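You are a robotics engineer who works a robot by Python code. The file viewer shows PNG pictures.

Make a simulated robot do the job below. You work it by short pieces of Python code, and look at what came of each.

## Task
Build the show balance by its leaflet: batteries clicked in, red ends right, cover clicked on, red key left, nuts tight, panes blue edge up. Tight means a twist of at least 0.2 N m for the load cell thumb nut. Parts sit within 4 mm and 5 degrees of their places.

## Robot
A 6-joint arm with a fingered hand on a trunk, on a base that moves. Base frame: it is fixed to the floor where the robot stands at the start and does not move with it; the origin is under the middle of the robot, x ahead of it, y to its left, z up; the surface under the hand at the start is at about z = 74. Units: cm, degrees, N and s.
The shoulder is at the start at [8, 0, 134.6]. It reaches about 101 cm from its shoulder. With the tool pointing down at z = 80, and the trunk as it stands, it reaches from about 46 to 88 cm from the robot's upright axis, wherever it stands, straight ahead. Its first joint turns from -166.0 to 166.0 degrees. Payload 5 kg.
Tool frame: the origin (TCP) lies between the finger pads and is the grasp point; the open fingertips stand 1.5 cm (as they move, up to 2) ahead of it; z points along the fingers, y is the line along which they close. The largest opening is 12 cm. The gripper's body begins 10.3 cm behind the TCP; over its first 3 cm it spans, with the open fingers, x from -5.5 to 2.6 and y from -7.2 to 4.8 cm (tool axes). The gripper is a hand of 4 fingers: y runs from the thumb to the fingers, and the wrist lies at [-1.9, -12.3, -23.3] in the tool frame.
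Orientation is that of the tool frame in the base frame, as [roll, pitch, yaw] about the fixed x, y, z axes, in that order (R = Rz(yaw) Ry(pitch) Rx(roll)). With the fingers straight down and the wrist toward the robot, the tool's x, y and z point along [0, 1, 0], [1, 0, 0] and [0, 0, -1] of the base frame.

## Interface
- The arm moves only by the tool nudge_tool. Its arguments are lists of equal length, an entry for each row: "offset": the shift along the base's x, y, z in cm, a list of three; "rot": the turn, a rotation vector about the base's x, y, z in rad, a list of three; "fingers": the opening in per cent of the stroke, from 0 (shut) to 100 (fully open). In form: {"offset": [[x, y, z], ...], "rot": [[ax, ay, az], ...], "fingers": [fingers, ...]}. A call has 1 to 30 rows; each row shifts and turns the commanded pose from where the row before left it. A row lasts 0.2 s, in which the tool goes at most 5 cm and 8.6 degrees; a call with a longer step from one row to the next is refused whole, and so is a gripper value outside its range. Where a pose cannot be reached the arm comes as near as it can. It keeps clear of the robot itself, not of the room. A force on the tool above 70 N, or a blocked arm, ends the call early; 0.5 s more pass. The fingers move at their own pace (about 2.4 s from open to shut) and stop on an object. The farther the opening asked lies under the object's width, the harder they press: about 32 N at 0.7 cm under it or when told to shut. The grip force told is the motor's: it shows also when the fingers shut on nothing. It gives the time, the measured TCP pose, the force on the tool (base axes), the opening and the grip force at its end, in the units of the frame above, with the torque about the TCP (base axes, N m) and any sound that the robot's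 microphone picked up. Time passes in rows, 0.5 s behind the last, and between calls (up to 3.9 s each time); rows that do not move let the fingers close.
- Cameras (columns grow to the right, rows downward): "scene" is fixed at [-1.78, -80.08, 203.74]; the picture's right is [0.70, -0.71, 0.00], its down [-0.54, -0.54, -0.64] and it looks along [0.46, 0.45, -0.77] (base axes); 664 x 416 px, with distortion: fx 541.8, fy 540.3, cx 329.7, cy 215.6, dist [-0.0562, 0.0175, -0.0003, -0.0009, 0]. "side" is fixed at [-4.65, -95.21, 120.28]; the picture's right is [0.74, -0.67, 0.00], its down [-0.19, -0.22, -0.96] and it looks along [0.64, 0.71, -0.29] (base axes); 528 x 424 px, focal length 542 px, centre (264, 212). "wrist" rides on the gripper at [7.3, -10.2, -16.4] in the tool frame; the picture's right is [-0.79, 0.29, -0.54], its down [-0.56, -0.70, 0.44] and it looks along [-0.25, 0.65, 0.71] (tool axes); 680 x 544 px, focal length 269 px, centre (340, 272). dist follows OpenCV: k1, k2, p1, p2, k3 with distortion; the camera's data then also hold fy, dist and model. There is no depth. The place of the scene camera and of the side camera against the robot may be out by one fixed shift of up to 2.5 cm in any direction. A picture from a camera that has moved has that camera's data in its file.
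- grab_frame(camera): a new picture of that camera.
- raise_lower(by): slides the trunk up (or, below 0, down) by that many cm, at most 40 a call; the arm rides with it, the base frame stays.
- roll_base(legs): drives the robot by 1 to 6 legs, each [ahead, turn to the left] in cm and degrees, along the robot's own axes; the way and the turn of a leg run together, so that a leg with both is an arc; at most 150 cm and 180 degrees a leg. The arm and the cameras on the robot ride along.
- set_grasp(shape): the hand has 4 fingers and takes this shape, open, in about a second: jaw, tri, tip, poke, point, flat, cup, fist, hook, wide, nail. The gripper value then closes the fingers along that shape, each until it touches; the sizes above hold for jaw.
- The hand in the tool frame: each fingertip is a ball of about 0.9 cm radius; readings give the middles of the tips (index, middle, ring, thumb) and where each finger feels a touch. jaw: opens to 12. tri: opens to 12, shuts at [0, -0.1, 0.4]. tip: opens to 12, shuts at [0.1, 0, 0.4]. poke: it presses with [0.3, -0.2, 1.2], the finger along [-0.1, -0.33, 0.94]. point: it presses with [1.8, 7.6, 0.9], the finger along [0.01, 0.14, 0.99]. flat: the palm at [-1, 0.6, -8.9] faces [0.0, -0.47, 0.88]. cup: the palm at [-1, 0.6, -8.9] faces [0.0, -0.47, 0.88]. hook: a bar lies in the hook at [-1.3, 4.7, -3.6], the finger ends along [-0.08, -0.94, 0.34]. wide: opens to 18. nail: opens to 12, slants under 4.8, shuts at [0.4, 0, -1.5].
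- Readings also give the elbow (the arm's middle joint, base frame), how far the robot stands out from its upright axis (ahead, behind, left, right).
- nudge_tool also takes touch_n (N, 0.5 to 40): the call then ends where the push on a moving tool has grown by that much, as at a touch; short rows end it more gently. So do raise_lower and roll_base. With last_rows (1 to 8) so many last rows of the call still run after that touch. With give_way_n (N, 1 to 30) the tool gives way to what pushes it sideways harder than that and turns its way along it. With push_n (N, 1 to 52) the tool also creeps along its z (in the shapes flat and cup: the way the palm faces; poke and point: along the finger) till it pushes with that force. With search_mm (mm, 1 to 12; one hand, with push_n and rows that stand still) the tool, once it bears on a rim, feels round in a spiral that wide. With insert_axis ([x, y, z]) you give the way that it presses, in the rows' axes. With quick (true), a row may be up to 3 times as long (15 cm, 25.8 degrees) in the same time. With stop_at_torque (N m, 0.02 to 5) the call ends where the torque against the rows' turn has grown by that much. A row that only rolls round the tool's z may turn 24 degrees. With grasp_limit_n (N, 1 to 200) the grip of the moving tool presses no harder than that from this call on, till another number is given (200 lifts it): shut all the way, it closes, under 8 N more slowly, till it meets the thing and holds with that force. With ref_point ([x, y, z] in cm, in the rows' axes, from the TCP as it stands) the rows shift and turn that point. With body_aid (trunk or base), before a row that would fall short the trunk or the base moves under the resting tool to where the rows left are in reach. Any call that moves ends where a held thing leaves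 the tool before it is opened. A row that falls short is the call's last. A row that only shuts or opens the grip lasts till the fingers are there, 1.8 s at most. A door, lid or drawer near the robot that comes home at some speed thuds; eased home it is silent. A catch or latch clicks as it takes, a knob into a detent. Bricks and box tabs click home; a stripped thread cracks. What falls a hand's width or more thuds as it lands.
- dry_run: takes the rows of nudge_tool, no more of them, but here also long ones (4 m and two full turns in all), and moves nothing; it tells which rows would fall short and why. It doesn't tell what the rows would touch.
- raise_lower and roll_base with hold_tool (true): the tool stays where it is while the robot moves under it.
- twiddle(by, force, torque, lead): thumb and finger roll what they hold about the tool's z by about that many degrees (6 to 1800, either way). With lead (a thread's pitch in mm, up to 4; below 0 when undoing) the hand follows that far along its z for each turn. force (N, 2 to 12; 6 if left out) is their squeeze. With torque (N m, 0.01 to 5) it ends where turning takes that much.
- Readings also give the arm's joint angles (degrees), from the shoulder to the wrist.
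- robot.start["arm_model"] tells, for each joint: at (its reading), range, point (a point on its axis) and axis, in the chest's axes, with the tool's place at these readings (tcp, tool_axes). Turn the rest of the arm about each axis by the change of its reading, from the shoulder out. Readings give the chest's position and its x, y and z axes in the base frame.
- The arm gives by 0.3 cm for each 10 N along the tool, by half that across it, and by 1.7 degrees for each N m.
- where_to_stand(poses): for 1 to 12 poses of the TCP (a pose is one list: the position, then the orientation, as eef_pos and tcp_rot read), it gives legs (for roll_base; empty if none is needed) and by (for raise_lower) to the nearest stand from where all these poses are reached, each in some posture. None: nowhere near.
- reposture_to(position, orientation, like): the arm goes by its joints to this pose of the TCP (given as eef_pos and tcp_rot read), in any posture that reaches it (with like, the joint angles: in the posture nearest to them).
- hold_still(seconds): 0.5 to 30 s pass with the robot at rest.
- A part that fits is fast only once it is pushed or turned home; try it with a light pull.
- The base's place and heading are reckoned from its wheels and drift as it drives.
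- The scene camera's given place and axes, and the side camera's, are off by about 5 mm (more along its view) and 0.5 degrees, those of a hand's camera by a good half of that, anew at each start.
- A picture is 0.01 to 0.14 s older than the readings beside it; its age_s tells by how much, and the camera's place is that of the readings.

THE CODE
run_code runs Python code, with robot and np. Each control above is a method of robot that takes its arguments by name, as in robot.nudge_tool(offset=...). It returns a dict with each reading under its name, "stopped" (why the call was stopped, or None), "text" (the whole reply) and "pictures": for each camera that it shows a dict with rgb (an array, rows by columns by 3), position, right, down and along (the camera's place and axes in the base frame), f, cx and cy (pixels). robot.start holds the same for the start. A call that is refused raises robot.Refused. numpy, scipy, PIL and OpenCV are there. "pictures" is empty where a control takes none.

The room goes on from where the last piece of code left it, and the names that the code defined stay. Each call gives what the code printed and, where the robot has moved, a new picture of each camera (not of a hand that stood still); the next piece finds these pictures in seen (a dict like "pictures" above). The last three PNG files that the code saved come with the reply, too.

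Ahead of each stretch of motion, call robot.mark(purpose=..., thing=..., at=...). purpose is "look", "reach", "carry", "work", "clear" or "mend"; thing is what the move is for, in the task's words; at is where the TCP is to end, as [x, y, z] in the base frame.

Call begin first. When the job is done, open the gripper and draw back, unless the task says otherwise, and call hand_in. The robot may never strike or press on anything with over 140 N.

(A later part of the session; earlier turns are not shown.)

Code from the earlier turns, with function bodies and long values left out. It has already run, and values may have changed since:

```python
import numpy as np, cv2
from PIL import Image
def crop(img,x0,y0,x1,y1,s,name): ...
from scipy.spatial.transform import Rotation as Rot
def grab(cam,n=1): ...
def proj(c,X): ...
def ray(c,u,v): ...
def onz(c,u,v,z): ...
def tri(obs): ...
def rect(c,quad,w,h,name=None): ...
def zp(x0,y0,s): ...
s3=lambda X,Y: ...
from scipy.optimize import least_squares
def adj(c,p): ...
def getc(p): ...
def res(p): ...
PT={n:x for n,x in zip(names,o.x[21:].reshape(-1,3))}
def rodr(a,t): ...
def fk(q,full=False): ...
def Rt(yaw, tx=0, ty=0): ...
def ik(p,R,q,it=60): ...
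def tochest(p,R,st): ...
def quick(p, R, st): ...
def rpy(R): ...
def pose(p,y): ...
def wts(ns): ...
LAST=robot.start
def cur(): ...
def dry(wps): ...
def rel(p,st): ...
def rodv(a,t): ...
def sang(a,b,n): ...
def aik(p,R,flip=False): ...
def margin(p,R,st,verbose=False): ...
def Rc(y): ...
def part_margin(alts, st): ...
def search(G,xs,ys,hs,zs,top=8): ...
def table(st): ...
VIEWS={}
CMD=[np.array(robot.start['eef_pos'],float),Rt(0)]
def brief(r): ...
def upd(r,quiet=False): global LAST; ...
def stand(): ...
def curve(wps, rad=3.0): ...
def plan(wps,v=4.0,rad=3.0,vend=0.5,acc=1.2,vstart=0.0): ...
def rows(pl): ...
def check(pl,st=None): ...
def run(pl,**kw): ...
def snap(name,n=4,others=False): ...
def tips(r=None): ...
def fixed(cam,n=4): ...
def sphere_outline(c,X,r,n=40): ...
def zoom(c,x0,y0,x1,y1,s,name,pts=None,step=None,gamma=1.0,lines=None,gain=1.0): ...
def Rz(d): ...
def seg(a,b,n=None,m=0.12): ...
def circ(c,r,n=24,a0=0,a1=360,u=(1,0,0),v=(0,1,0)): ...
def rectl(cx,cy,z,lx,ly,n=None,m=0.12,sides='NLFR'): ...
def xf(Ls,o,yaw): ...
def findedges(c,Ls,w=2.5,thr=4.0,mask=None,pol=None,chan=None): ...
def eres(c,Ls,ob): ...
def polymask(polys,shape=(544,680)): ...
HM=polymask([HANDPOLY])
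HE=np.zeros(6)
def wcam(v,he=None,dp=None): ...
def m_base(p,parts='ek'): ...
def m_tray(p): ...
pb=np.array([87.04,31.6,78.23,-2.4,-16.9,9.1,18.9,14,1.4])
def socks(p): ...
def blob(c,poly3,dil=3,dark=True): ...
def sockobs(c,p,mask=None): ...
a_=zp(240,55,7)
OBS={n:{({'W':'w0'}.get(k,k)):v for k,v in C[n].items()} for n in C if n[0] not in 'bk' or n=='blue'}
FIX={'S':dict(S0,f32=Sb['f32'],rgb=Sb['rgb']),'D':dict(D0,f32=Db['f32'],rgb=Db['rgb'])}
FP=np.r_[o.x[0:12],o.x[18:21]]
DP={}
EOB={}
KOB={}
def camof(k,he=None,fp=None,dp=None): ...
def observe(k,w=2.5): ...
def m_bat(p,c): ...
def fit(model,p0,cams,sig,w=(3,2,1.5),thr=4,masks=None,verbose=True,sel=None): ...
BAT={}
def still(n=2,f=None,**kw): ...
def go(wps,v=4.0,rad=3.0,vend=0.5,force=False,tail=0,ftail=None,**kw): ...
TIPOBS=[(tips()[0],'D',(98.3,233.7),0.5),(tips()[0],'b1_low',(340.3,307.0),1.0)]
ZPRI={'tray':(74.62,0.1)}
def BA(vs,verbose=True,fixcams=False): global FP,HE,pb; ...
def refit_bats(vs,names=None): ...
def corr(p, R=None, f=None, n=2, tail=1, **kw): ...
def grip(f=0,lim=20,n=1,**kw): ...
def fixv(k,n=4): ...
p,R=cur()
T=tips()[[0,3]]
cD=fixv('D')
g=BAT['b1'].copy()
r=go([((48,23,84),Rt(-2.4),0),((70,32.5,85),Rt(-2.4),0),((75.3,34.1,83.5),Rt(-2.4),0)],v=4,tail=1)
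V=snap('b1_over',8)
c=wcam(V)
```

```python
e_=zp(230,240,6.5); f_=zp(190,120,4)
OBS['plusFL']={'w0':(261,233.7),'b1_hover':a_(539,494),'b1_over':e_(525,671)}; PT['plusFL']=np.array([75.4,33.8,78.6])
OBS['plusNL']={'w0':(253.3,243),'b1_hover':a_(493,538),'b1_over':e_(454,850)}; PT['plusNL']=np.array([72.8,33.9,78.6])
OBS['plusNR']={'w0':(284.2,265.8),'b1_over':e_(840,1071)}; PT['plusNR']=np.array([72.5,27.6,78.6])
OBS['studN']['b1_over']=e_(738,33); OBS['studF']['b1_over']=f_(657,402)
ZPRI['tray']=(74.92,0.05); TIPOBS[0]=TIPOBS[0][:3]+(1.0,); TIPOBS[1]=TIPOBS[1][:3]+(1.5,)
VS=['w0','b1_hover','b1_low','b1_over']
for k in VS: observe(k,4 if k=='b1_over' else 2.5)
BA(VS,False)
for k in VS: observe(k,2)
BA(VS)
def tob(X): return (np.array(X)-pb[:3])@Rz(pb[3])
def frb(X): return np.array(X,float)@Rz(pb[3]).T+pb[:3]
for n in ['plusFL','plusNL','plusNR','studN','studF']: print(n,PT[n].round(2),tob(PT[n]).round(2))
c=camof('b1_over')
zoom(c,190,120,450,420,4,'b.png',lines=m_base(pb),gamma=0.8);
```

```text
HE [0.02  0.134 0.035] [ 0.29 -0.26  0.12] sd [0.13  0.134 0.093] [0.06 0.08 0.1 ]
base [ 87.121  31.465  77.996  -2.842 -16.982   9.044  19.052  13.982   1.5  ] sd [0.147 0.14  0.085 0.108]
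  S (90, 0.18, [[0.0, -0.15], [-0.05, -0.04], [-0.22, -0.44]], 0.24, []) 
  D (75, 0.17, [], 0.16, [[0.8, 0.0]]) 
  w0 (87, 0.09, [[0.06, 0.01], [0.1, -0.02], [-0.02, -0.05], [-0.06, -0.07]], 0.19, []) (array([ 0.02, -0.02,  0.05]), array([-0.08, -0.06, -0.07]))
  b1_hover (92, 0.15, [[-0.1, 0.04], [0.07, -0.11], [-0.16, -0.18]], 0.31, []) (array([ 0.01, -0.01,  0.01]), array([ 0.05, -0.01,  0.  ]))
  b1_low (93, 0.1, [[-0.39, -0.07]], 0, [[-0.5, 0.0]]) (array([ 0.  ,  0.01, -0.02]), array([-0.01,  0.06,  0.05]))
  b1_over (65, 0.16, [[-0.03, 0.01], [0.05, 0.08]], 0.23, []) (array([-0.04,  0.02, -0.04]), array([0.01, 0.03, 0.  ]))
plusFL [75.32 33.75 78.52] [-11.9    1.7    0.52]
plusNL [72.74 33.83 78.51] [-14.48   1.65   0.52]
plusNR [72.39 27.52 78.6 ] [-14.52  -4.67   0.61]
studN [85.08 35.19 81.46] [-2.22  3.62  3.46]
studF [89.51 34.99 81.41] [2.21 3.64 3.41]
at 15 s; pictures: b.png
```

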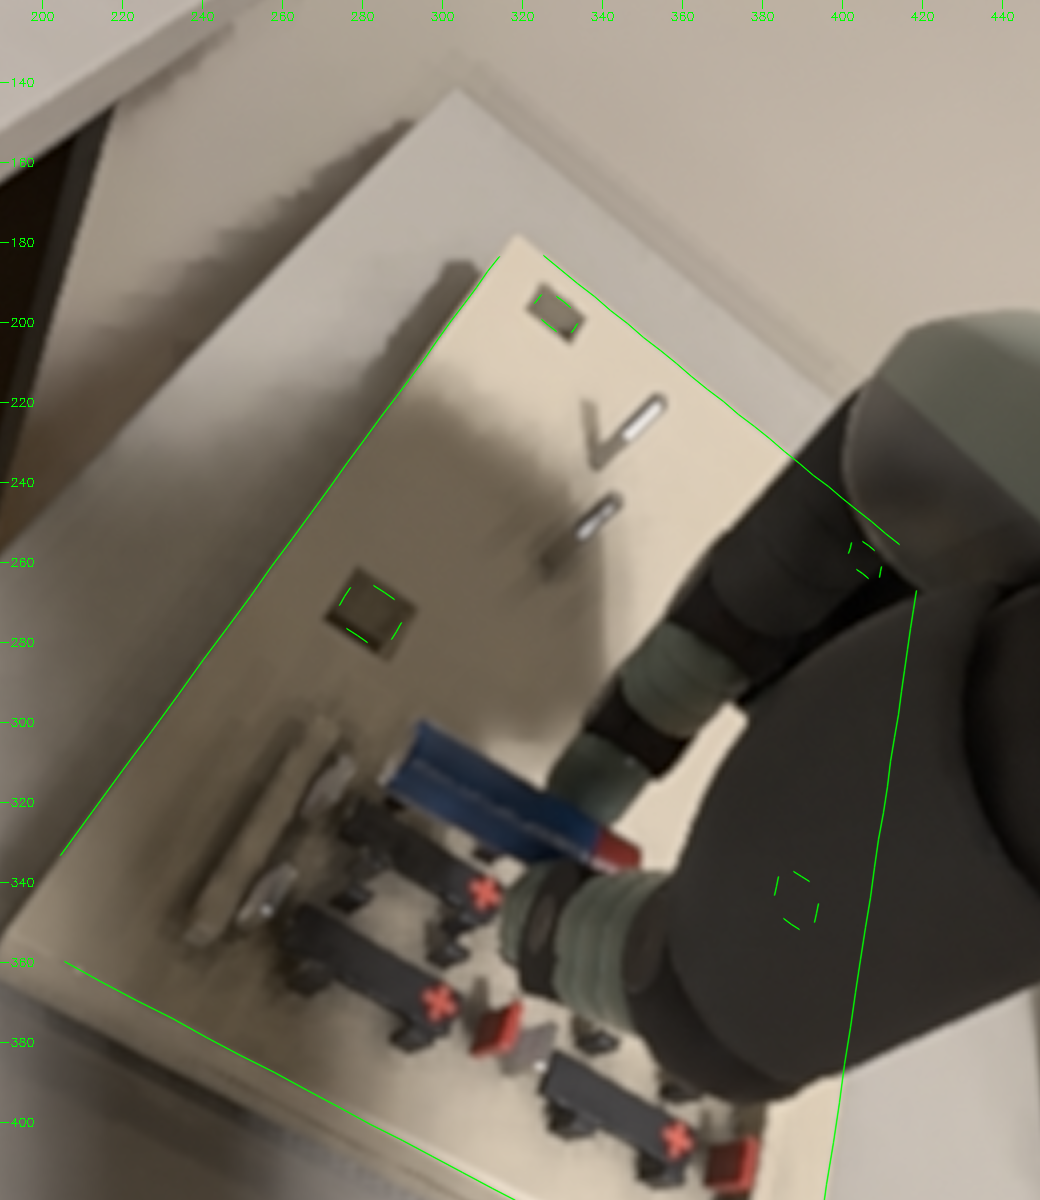

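```python
def box(cx,cy,z0,z1,lx,ly,vert=True):
    P_=np.array([[cx+a*lx/2,cy+b*ly/2] for a,b in((1,1),(1,-1),(-1,-1),(-1,1),(1,1))])
    Ls=[np.c_[P_,np.full(5,z1)]]
    if vert: Ls+=[np.array([[*p,z0],[*p,z1]]) for p in P_[:4]]
    return Ls
def holder(zc=1.6,za=1.7,yc=2.7):
    Ls=[]
    for x in(-11.9,-14.5):
        for y in(3.17,-3.17):
            Ls+=box(x,y,0,0.5,0.9,3.9,False)
            for e in(1,-1): Ls+=box(x,y+e*yc,0,zc,1.0,0.15)
    for e in(1,-1): Ls+=box(-13.2,e*6.6,0,1.0,5.0,0.4)
    return [frb(L) for L in Ls]
zoom(c,230,295,385,425,8,'a.png',lines=holder(),gamma=0.6);
zoom(c,230,295,385,425,8,'b.png',gamma=0.6,gain=1.3);
zoom(camof('b1_hover'),270,90,370,180,11,'c.png',lines=holder(),gamma=0.7);
```

```text
at 15 s; pictures: a.png, b.png, c.png
```

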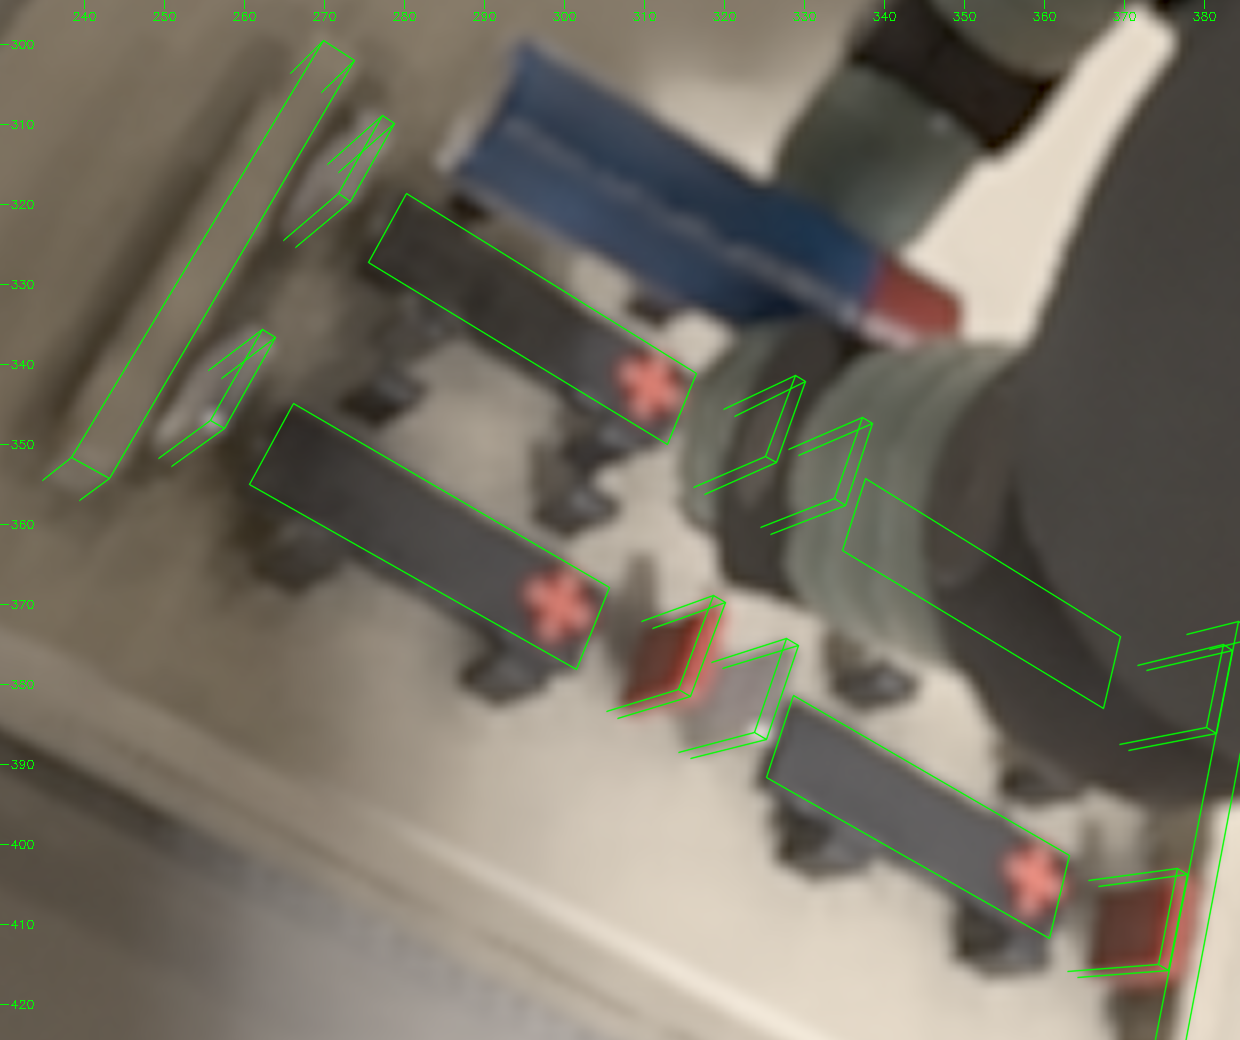

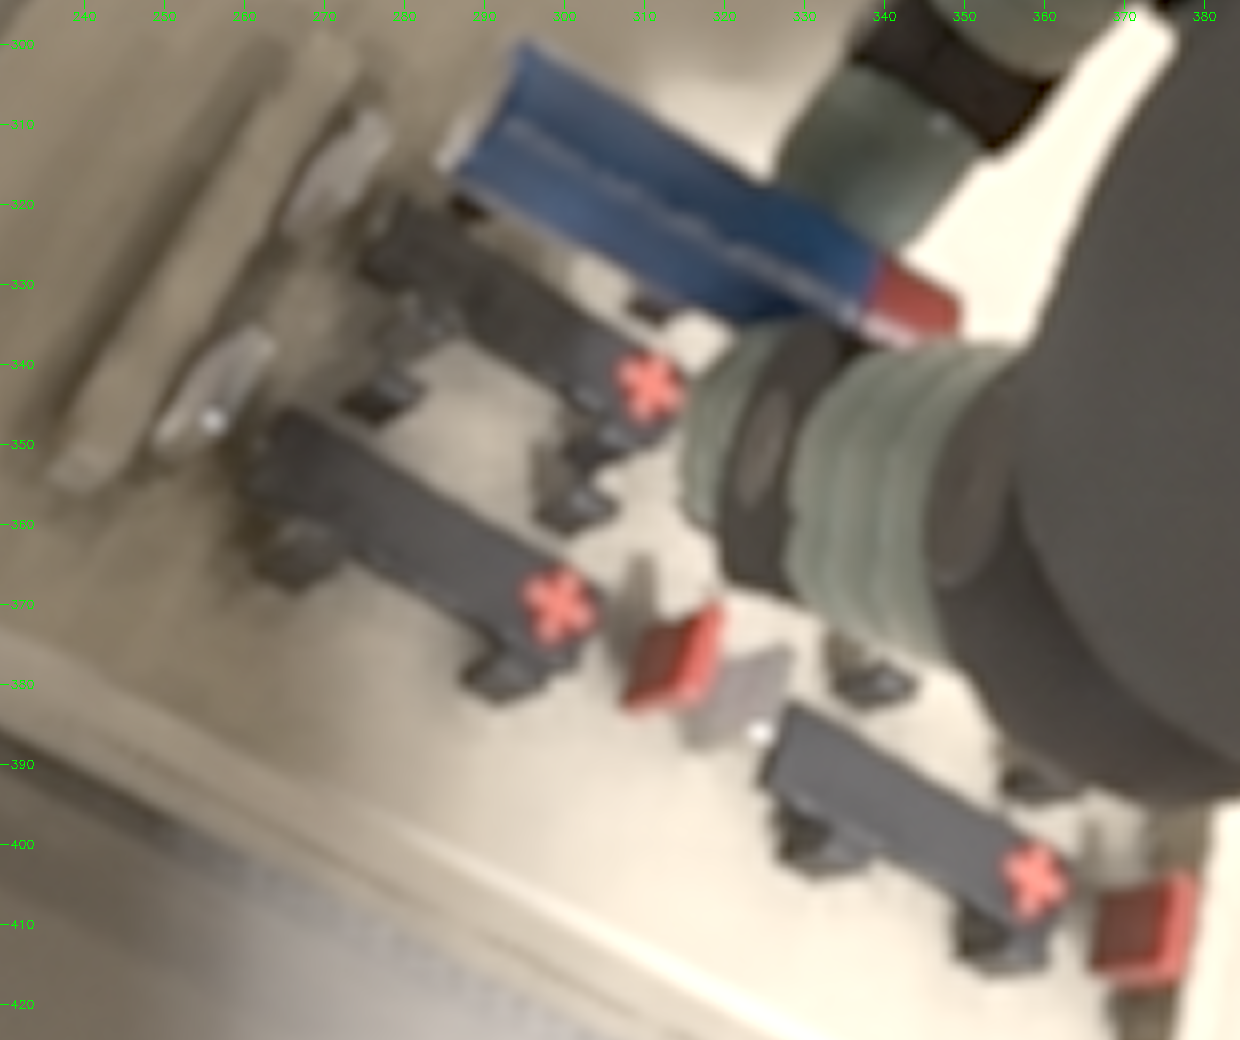

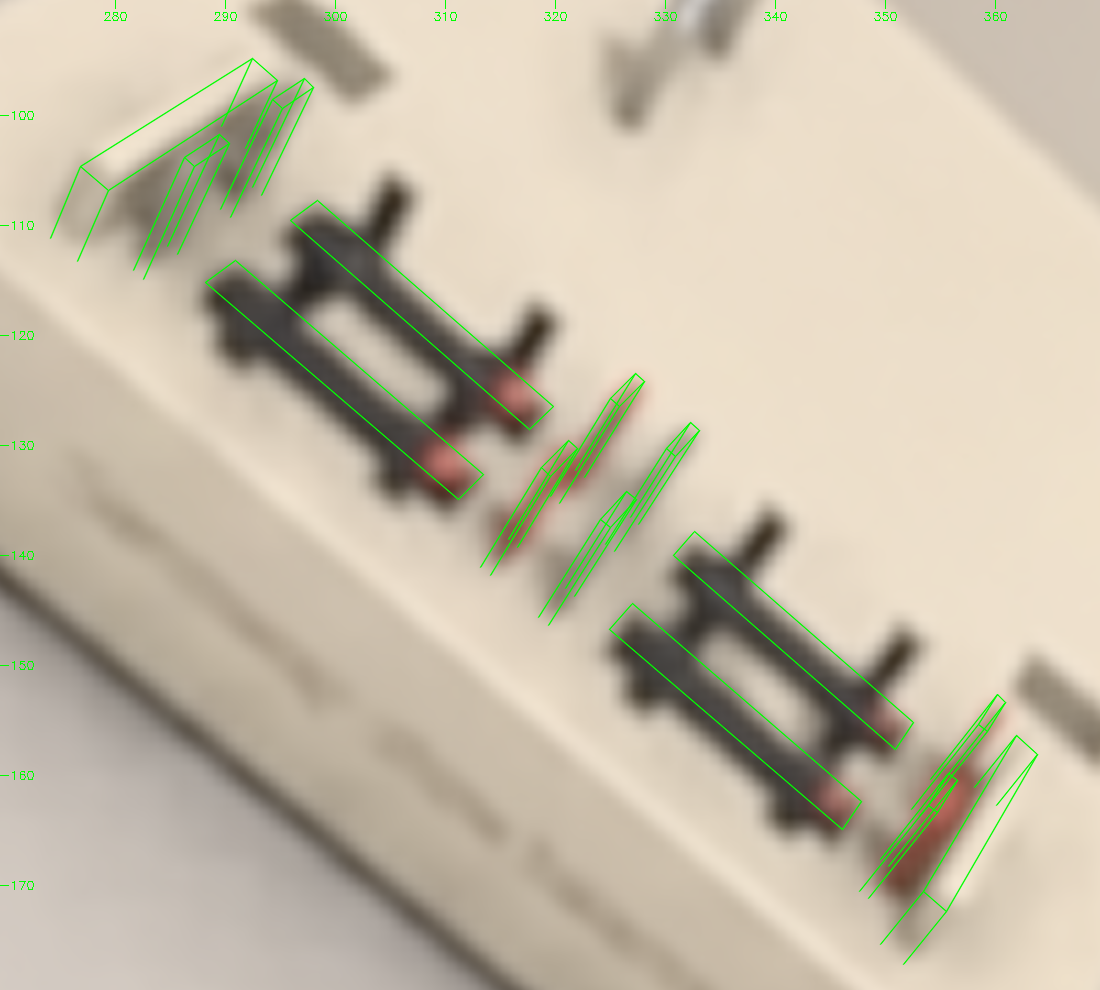

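```python
def cyl_lines(o,a,r,L,c,band=1.1):
    v=c['position']-o; v=v-a*(v@a); dd=np.linalg.norm(v); v/=dd; s=np.cross(a,v); cs_=r/dd; sn=np.sqrt(1-cs_**2)
    Ls=[seg(o-a*L/2+r*(k*sn*s+cs_*v),o+a*L/2+r*(k*sn*s+cs_*v),14,0.05) for k in(1,-1)]
    for e in(-1,1):
        cen=o+e*a*L/2; facing=(c['position']-cen)@(e*a)>0
        Ls.append(circ(cen,r,9,-65,65,-v if facing else v,s))
    if band: Ls.append(circ(o+a*(L/2-band),r,9,-55,55,v,s))
    return Ls
def axis_of(yaw,pitch): return Rz(yaw)@np.array([0,-np.cos(np.radians(pitch)),np.sin(np.radians(pitch))])
def touches(r=None):
    import re,ast
    r=r or LAST
    for l in r['text'].split('\n'):
        if l.startswith('touch:'): return [None if t is None else np.array(t) for t in ast.literal_eval(l[6:].strip().replace('-,','None,').replace('-]','None]'))]
def m_heldbat(p,c):
    gx,gy,gz,s,yaw,pitch=p; a=axis_of(yaw,pitch); return cyl_lines(np.array([gx,gy,gz])-a*s,a,0.72,4.8,c)
tc=touches(); p,R=cur(); g=p+R@((tc[0]+tc[3])/2); print(g)
c=wcam(VIEWS['b1_over']); cD=fixv('D',6); cS=fixv('S',6)
FM=polymask([[[312,352],[322,335],[340,334],[362,336],[365,300],[680,260],[680,544],[320,400]],[[325,317],[340,290],[380,250],[400,300],[342,327]]])
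ph=fit(m_heldbat,[*g,1.15,2,0],[c],[.05,.05,.05,.4,6,2],masks=[FM],sel=[[0,1,3,4]])
zoom(c,270,285,370,360,11,'a.png',lines=m_heldbat(ph,c),gamma=0.6);
u=proj(cD,g)[0]; zoom(cD,u[0]-25,u[1]-20,u[0]+35,u[1]+30,16,'b.png',lines=m_heldbat(ph,cD),gamma=0.7);
u=proj(cS,g)[0]; zoom(cS,u[0]-25,u[1]-20,u[0]+35,u[1]+30,16,'c.png',lines=m_heldbat(ph,cS),gamma=0.7);
```

```text
[75.14132005 34.0846439  83.03      ]
fit [75.118 34.083 82.635  0.99   1.604 -1.554] sd [0.054 0.05  0.104 0.079 1.575 2.189] n [21] med [0.43]
at 15 s; pictures: a.png, b.png, c.png
```

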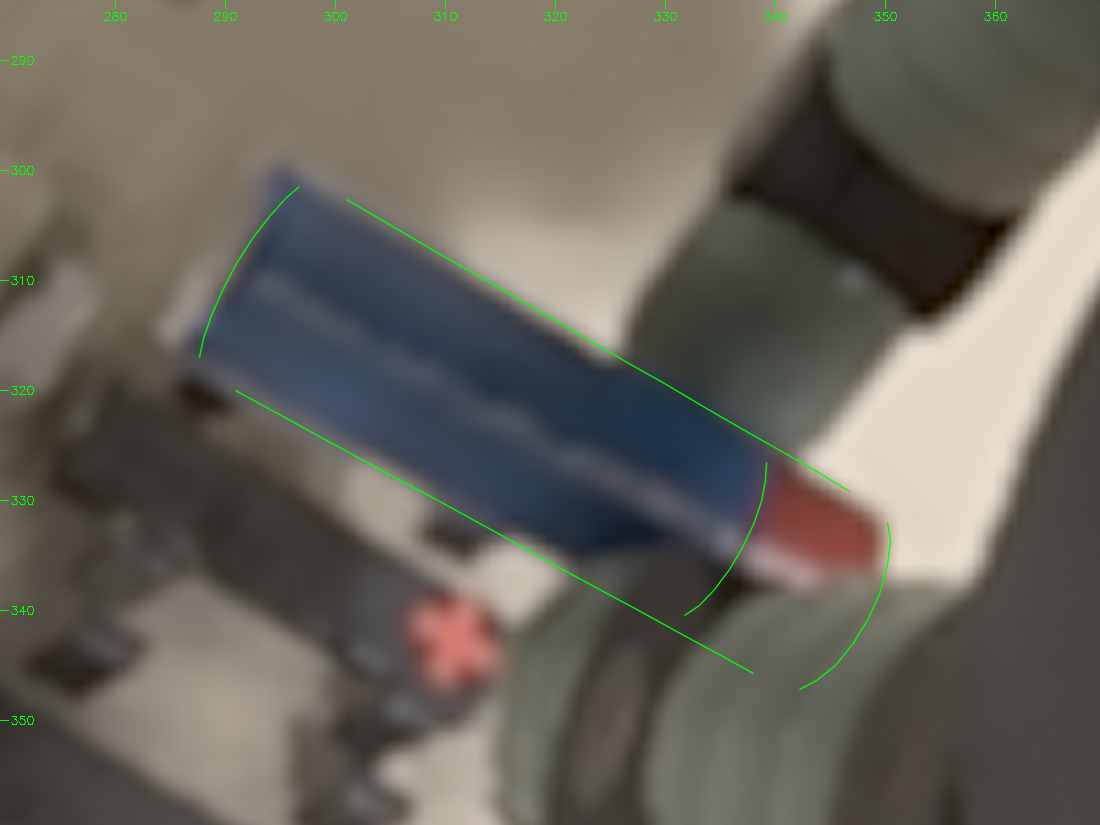

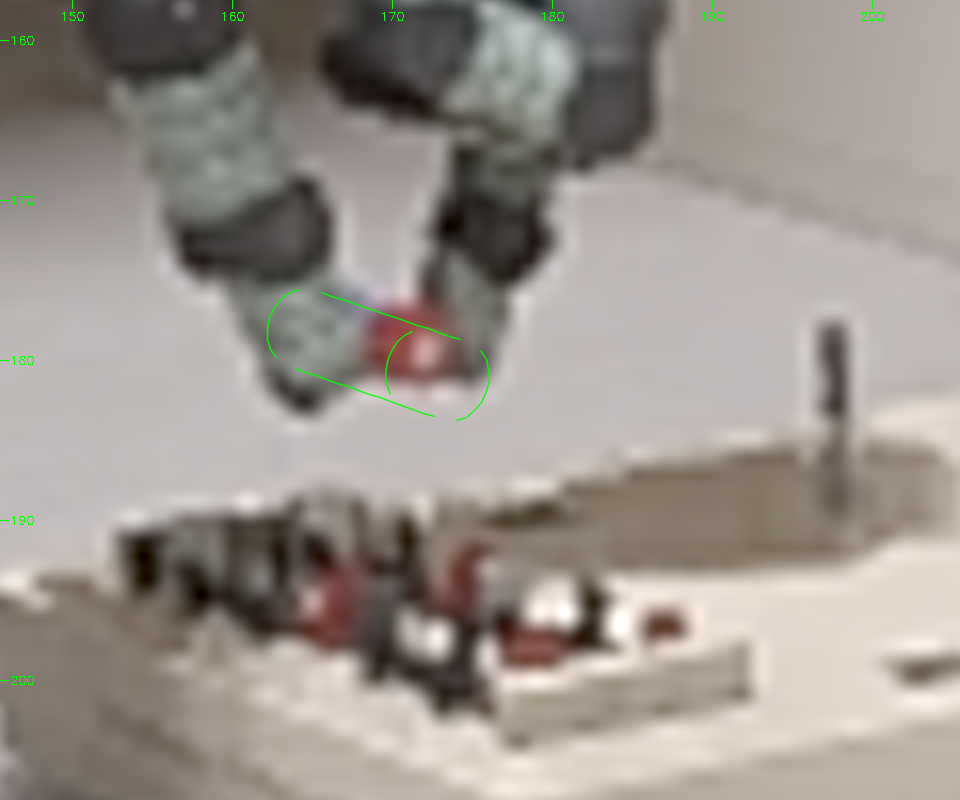

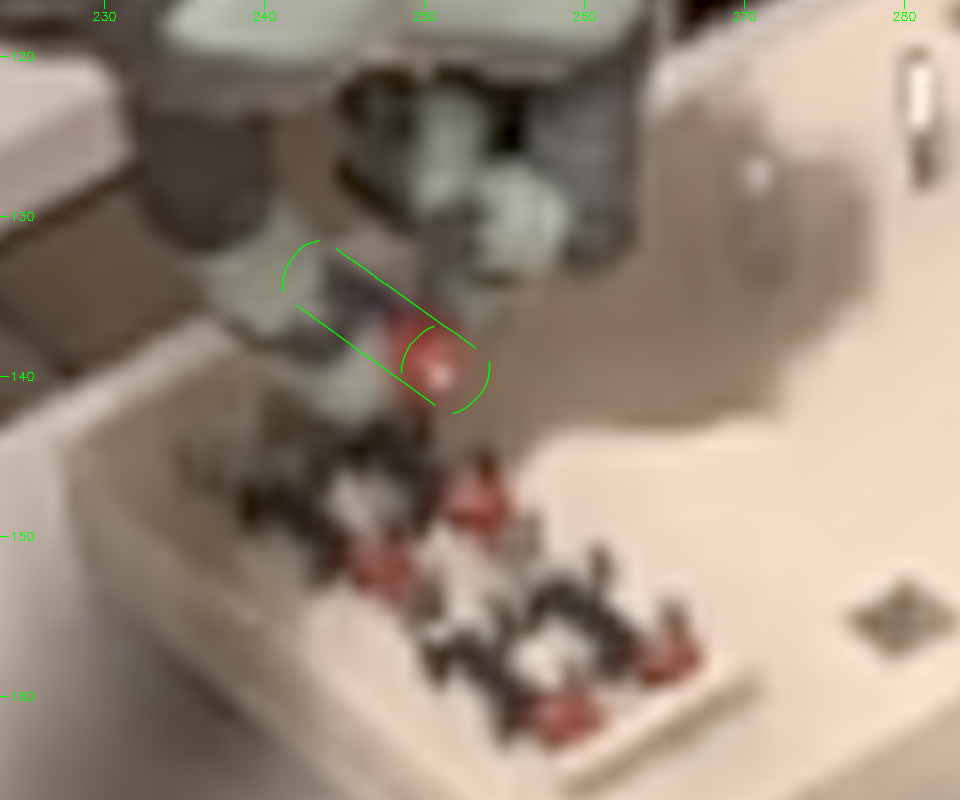

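```python
def cyl_lines(o,a,r,L,c,band=1.1):
    v=c['position']-o; v=v-a*(v@a); dd=np.linalg.norm(v); v/=dd; s=np.cross(a,v); cs_=r/dd; sn=np.sqrt(1-cs_**2)
    Ls=[seg(o-a*L/2+r*(k*sn*s+cs_*v),o+a*(L/2-band)+r*(k*sn*s+cs_*v),14,0.05) for k in(1,-1)]
    Ls.append(circ(o-a*L/2,r,9,-60,60,v,s))
    Ls.append(circ(o+a*(L/2-band),r,9,-55,55,v,s))
    return Ls
def fitbat(cams,masks,p0,sig,pts=(),verbose=True):
    # p: centre xyz, yaw, pitch, r, band ; blue region edges + optional nub points
    p=np.array(p0,float);p0=p.copy();sig=np.array(sig,float);free=sig>0
    M=lambda q,c:cyl_lines(q[:3],axis_of(q[3],q[4]),q[5],4.8,c,q[6])
    for ww in(3,2,2):
        obs=[findedges(c,M(p,c),ww,4,m,chan=[-0.7,0,0.7]) for c,m in zip(cams,masks)]
        def f(x):
            q=p.copy();q[free]=x
            return np.concatenate([eres(c,M(q,c),o_)/0.5 for c,o_ in zip(cams,obs)]+[(proj(c,q[:3]+2.55*axis_of(q[3],q[4]))[0]-uv)/0.3 for c,uv in pts]+[((q-p0)[free])/sig[free]])
        s=least_squares(f,p[free],loss='soft_l1',x_scale='jac'); p[free]=s.x
    sd=np.zeros(len(p)); sd[free]=np.sqrt(np.diag(np.linalg.pinv(s.jac.T@s.jac)))
    if verbose: print('bat',p.round(3),'sd',sd.round(2),[len(o_) for o_ in obs],[float(np.round(np.median(np.abs(eres(c,M(p,c),o_))),2)) for c,o_ in zip(cams,obs) if len(o_)],[(proj(c,p[:3]+2.55*axis_of(p[3],p[4]))[0]-uv).round(1) for c,uv in pts])
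    return p
def batl(q,c): return cyl_lines(q[:3],axis_of(q[3],q[4]),q[5],4.8,c,q[6])
cams=[camof(k) for k in('w0','b1_hover','b1_low')]
B2={}
for n in('b2','b4','b1'):
    B2[n]=fitbat(cams,[None,HM,HM],[*(BAT[n][:3]+[0,-0.1,0.2]),BAT[n][3],0,0.72,1.1],[.3,.3,.3,3,0,.1,.2])
c=camof('b1_over')
q=fitbat([c],[FM],[74.85,35.2,83.05,2,0,0.72,B2['b2'][6]],[.5,.5,.5,6,6,0,0],pts=[(cD,(172.0,179.3)),(cS,(251.0,139.7))])
a=axis_of(q[3],q[4]); d_=g-q[:3]; print('touch mid minus axis',(d_-a*(d_@a)).round(3),'along',d_@a)
zoom(c,270,285,370,360,11,'a.png',lines=batl(q,c),gamma=0.6);
c2=camof('b1_low'); zoom(c2,260,290,440,470,6,'b.png',lines=sum([batl(B2[n],c2) for n in B2],[]),gamma=0.6);
```

```text
bat [40.196 22.944 76.22  -2.31   0.     0.717  0.933] sd [0.01 0.01 0.02 0.22 0.   0.   0.02] [46, 46, 34] [0.21, 0.13, 0.3] []
bat [ 39.838  14.375  76.305 177.504   0.      0.692   1.077] sd [0.01 0.04 0.04 0.3  0.   0.01 0.02] [11, 44, 46] [0.34, 0.26, 0.18] []
bat [44.759 22.791 76.203 -2.614  0.     0.708  0.923] sd [0.01 0.02 0.03 0.38 0.   0.01 0.02] [46, 31, 17] [0.18, 0.21, 0.32] []
bat [75.    35.239 82.703 -6.203 11.121  0.72   0.933] sd [0.06 0.06 0.11 2.22 3.15 0.   0.  ] [33] [0.28] [array([0.4, 0.2]), array([ 0.1, -0.1])]
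touch mid minus axis [ 0.266 -0.009  0.101] along 1.173962996867623
at 15 s; pictures: a.png, b.png
```

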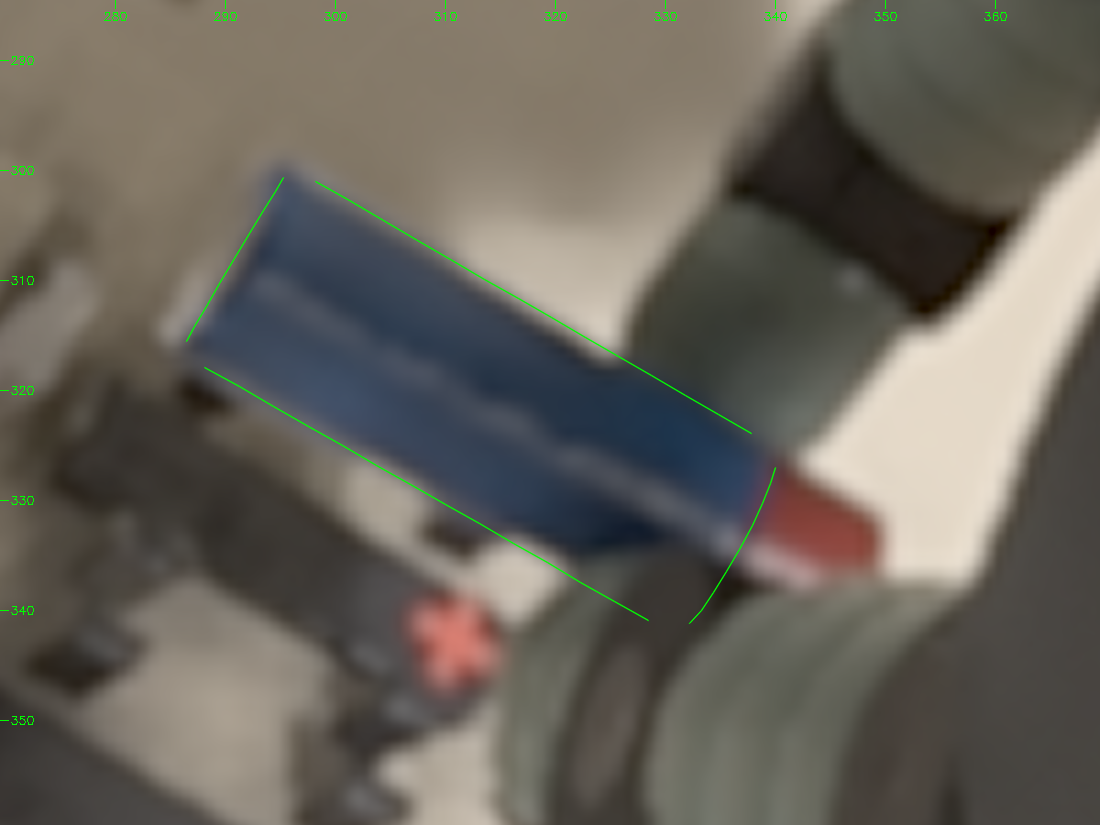

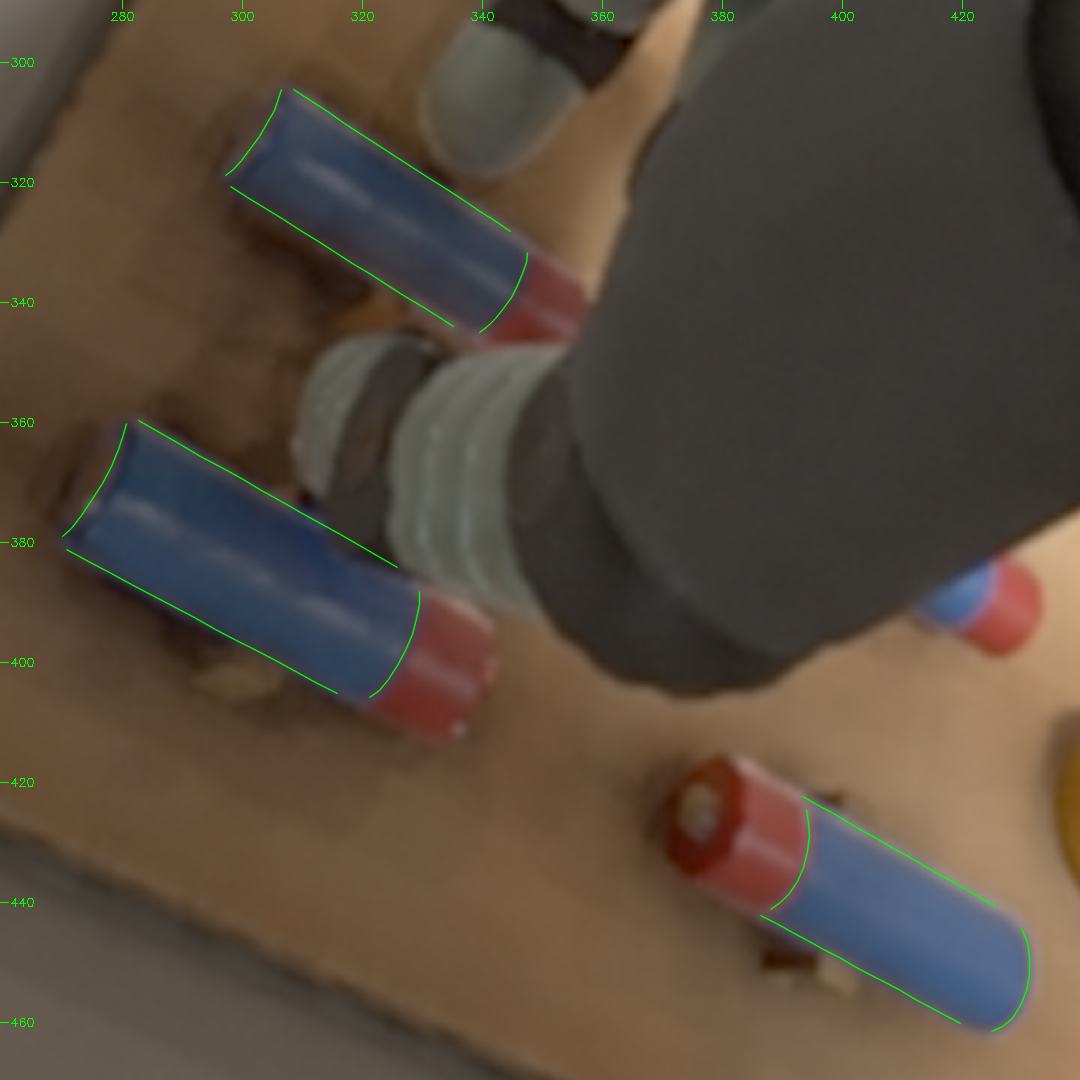

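```python
def fitbat(cams,masks,p0,sig,pts=(),verbose=True,sp=0.5):
    p=np.array(p0,float);p0=p.copy();sig=np.array(sig,float);free=sig>0
    for ww in(3,2,2):
        obs=[findedges(c,batl(p,c),ww,4,m,chan=[-0.7,0,0.7]) for c,m in zip(cams,masks)]
        def f(x):
            q=p.copy();q[free]=x
            return np.concatenate([eres(c,batl(q,c),o_)/0.5 for c,o_ in zip(cams,obs)]+[(proj(c,q[:3]+2.55*axis_of(q[3],q[4]))[0]-uv)/sp for c,uv in pts]+[((q-p0)[free])/sig[free]])
        s=least_squares(f,p[free],loss='soft_l1',x_scale='jac'); p[free]=s.x
    sd=np.zeros(len(p)); sd[free]=np.sqrt(np.diag(np.linalg.pinv(s.jac.T@s.jac)))
    if verbose: print('bat',p.round(3),'sd',sd.round(2),[len(o_) for o_ in obs],[float(np.round(np.median(np.abs(eres(c,batl(p,c),o_))),2)) for c,o_ in zip(cams,obs) if len(o_)],[(proj(c,p[:3]+2.55*axis_of(p[3],p[4]))[0]-uv).round(1) for c,uv in pts])
    return p
FM=polymask([[[312,352],[316,336],[325,331],[340,334],[362,336],[365,300],[680,260],[680,544],[320,400]],[[324,316],[340,290],[380,250],[400,300],[342,327]]])
ims=[]
for pit in(0,4,8):
    q=fitbat([c],[FM],[74.85,35.2,83.05,2,pit,0.715,0.93],[.5,.5,.5,6,0,0,0],pts=[(cD,(172.0,179.3)),(cS,(251.0,139.7))])
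    a=axis_of(q[3],q[4]); d_=g-q[:3]; print('touch mid minus axis',(d_-a*(d_@a)).round(3),'along',d_@a)
    ims.append(zoom(c,275,290,360,345,12,None,lines=batl(q,c),gamma=0.6))
Image.fromarray(np.vstack(ims)).save('a.png')
zoom(cD,155,168,185,190,30,'b.png',gamma=0.7); zoom(cS,236,126,262,146,35,'c.png',gamma=0.7);
```

```text
bat [74.789 35.521 83.112  0.81   0.     0.715  0.93 ] sd [0.05 0.03 0.09 0.96 0.   0.   0.  ] [32] [0.46] [array([0.3, 0.2]), array([-0. , -0.4])]
touch mid minus axis [ 0.332  0.005 -0.082] along 1.4410427011176974
bat [74.896 35.392 82.905 -1.629  4.     0.715  0.93 ] sd [0.05 0.03 0.09 0.92 0.   0.   0.  ] [32] [0.3] [array([0.5, 0.4]), array([ 0.2, -0.2])]
touch mid minus axis [ 0.283 -0.006  0.034] along 1.305757217182616
bat [74.98  35.293 82.754 -4.043  8.     0.715  0.93 ] sd [0.05 0.03 0.09 0.94 0.   0.   0.  ] [32] [0.29] [array([0.6, 0.4]), array([ 0.3, -0.1])]
touch mid minus axis [ 0.247 -0.002  0.106] along 1.2203646570231965
at 15 s; pictures: a.png, b.png, c.png
```

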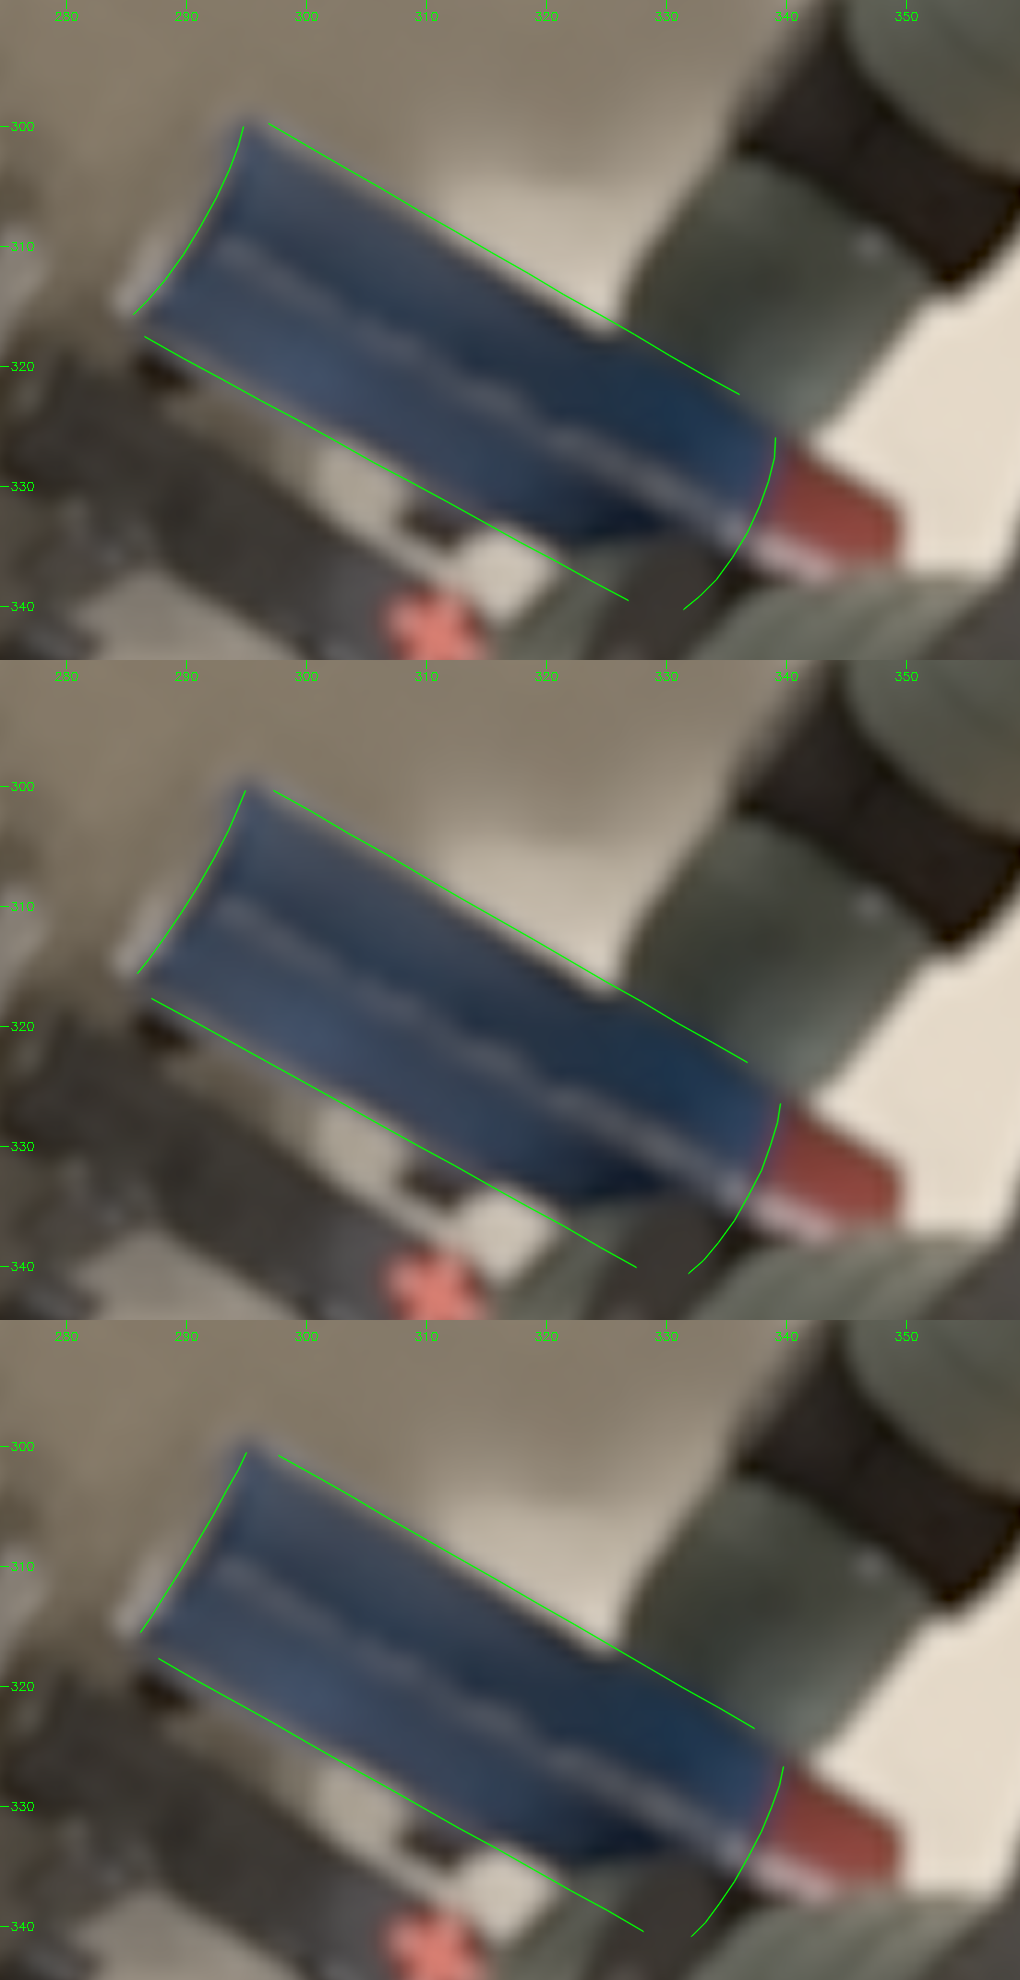

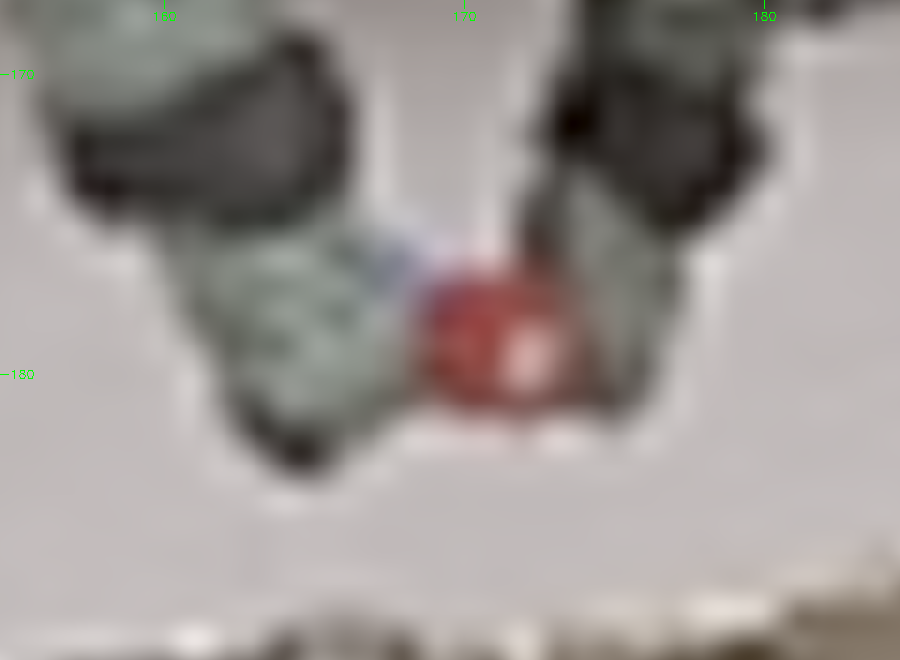

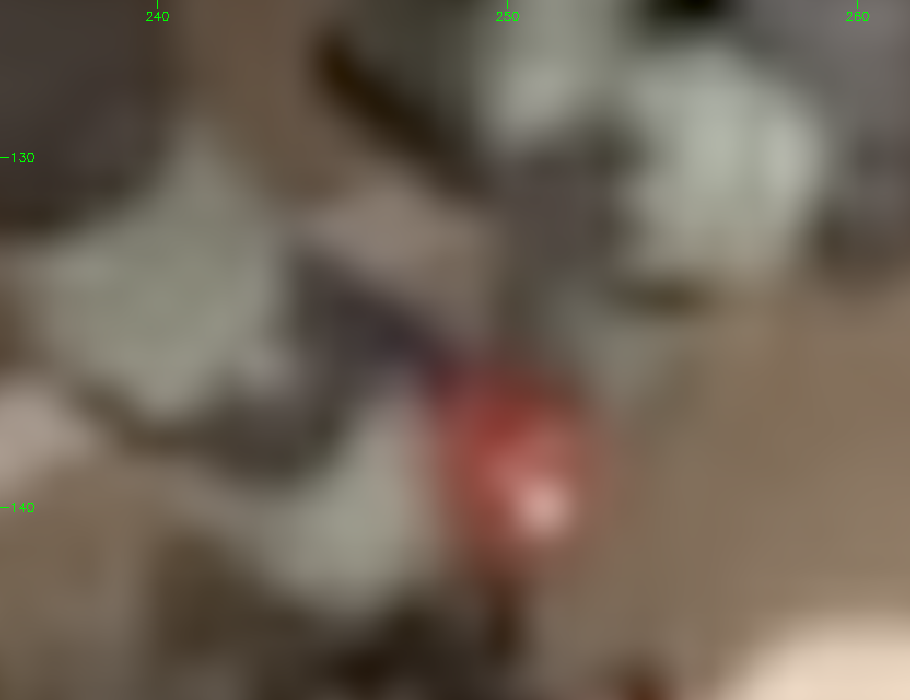

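```python
HEP=np.array([0.,0.40,0.05]); HES=np.array([0.2,0.06,0.2]); TIPOBS=[]
import inspect
def BA(vs,verbose=True):
    global HE,FP,pb
    ns=[n for n in OBS if sum(k in vs or k in FIX for k in OBS[n])>=2]
    x0=np.r_[HE,FP,pb[:8],np.concatenate([DP.get(k,np.zeros(6)) for k in vs]),np.concatenate([PT[n] for n in ns])]
    def un(x): return x[:6],x[6:21],np.r_[x[21:29],1.5],x[29:29+6*len(vs)].reshape(-1,6),x[29+6*len(vs):].reshape(-1,3)
    II={k:[i for i,n in enumerate(ns) if k in OBS[n]] for k in list(FIX)+list(vs)}
    UV={k:np.array([OBS[ns[i]][k] for i in II[k]]) for k in II}
    it=[ns.index(n) for n in('tFL','tNL','tNR','tFR')]
    def f(x,det=False):
        he,fp,b,dp,X=un(x); r=[(he[:3]-HEP)/HES,he[3:]/0.004,fp[0:3]/0.4,fp[3:6]/0.007,fp[6:9]/0.4,fp[9:12]/0.007,fp[12:]/1.2,(dp/np.array([.04,.04,.04,.0012,.0012,.0012])).ravel()]
        r.append([(b[5]-b[4]-26)/0.03,(b[6]-19)/0.03,(b[7]-14)/0.01])
        Ls=m_base(b,'e'); sk=socks(b); D={}
        for k in list(FIX)+list(vs):
            c=camof(k,he,fp,dp[vs.index(k)] if k in vs else None)
            e=eres(c,Ls,EOB[k]) if k in EOB else np.zeros(0); r.append(e/0.9)
            ks=[proj(c,sk[n])[0]-uv for n,uv in KOB.get(k,{}).items()]; r+= [a/0.15 for a in ks]
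            ii=II[k]
            pp=(proj(c,X[ii])-UV[k]) if ii else np.zeros((0,2)); r.append(pp.ravel()/0.4)
            if det: D[k]=(len(e),float(np.round(np.median(np.abs(e)),2)) if len(e) else 0,np.round(ks,2).tolist(),float(np.round(np.sqrt((pp**2).mean()),2)) if ii else 0)
        if 'tray' in ZPRI: r.append([(X[it,2].mean()-ZPRI['tray'][0])/ZPRI['tray'][1]])
        if 'base' in ZPRI: r.append([(b[2]-ZPRI['base'][0])/ZPRI['base'][1]])
        r.append((X[it,2]-X[it,2].mean())/0.02)
        return D if det else np.concatenate(r)
    s=least_squares(f,x0,loss='soft_l1',f_scale=1.5,x_scale='jac',max_nfev=30)
    he,fp,b,dp,X=un(s.x); HE,FP,pb=he,fp,b
    for k,d_ in zip(vs,dp): DP[k]=d_
    for n,x in zip(ns,X): PT[n]=x
    sd=np.sqrt(np.diag(np.linalg.pinv(s.jac.T@s.jac)))
    if verbose:
        print('HE',HE[:3].round(3),np.degrees(HE[3:]).round(2),'sd',sd[:3].round(3),np.degrees(sd[3:6]).round(2)); print('base',pb.round(3),'sd',sd[21:25].round(3))
        for k,v in f(s.x,True).items(): print(' ',k,v,(DP[k][:3].round(2),np.degrees(DP[k][3:]).round(2)) if k in DP else '')
BA(VS)
c=camof('b1_over'); cD=dict(camof('D'),f32=cD['f32']); cS=dict(camof('S'),f32=cS['f32'])
q=fitbat([c],[FM],[75.1,35.4,83.05,0,2,0.715,0.93],[.5,.5,.5,6,0,0,0],pts=[(cD,(172.0,179.3)),(cS,(251.0,139.7))])
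a=axis_of(q[3],q[4]); d_=g-q[:3]; print('touch mid minus axis',(d_-a*(d_@a)).round(3),'along',d_@a)
def truepose(k):
    p,R=VIEWS[k]['tcp']; dp=DP.get(k,np.zeros(6)); return p+dp[:3],Rot.from_rotvec(dp[3:]).as_matrix()@R
def aim(k,obj,dyaw,tgt,extraR=None):
    # TCP pose that brings the held point obj (seen in view k) to tgt, turned by dyaw
    p,R=truepose(k); D=Rz(dyaw) if extraR is None else extraR@Rz(dyaw); return np.array(tgt)+D@(p-np.array(obj)),D@R
tp,tR=aim('b1_over',q[:3],pb[3]-q[3],frb([-11.9,3.27,2.6])); print(tp)
pm,Rm=cur()
pl=plan([(CMD[0]+(tp-pm)*[1,1,0.4],tR@Rm.T@CMD[1],0),(CMD[0]+tp-pm,tR@Rm.T@CMD[1],0)],v=1.2,rad=0.5)
r=run(pl+[pl[-1]])
V=snap('b1_near',6)
c=wcam(V); zoom(c,250,280,390,400,8,'a.png',lines=holder(),gamma=0.6);
```

```text
HE [-0.047  0.4    0.034] [ 0.29 -0.27  0.12] sd [0.201 0.06  0.085] [0.06 0.08 0.1 ]
base [ 87.381  31.378  78.003  -2.852 -16.98    9.027  19.036  13.994   1.5  ] sd [0.077 0.215 0.085 0.108]
  S (90, 0.19, [[0.02, -0.16], [-0.05, -0.03], [-0.25, -0.45]], 0.24) 
  D (75, 0.18, [], 0.16) 
  w0 (87, 0.11, [[0.05, -0.02], [0.13, -0.02], [0.0, -0.02], [-0.1, -0.08]], 0.19) (array([ 0.02, -0.02,  0.06]), array([-0.08, -0.06, -0.07]))
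  b1_hover (92, 0.16, [[-0.07, 0.04], [0.1, -0.09], [-0.2, -0.22]], 0.31) (array([ 0.01, -0.01,  0.01]), array([ 0.05, -0.01, -0.  ]))
  b1_low (93, 0.1, [[-0.34, -0.07]], 0) (array([ 0.01,  0.01, -0.01]), array([-0.01,  0.06,  0.05]))
  b1_over (65, 0.17, [[-0.02, -0.04], [0.0, 0.08]], 0.23) (array([-0.04,  0.02, -0.05]), array([0.02, 0.03, 0.01]))
bat [75.113 35.368 82.995 -0.335  2.     0.715  0.93 ] sd [0.05 0.03 0.09 0.9  0.   0.   0.  ] [34] [0.4] [array([0.5, 0.4]), array([ 0.1, -0.3])]
touch mid minus axis [ 0.036 -0.001 -0.01 ] along 1.283260279902128
[75.57330805 33.82861418 80.96066231]
t 16.2 pos [75.82, 34.0, 81.01] yaw -4.7 z [ 0.     0.002 -1.   ] F [0.7, 0.1, -0.1] M [-0.02, 0.01, -0.01] w 1.16 g 11.6 stop None
   >> touch: [[0.18, 0.7, 0.43], -, -, [0.06, -0.7, 0.3]]
   >> joints allow a turn about the tool's z of: [30.0, -70.0]
at 16 s; pictures: scene, wrist, side, a.png
```

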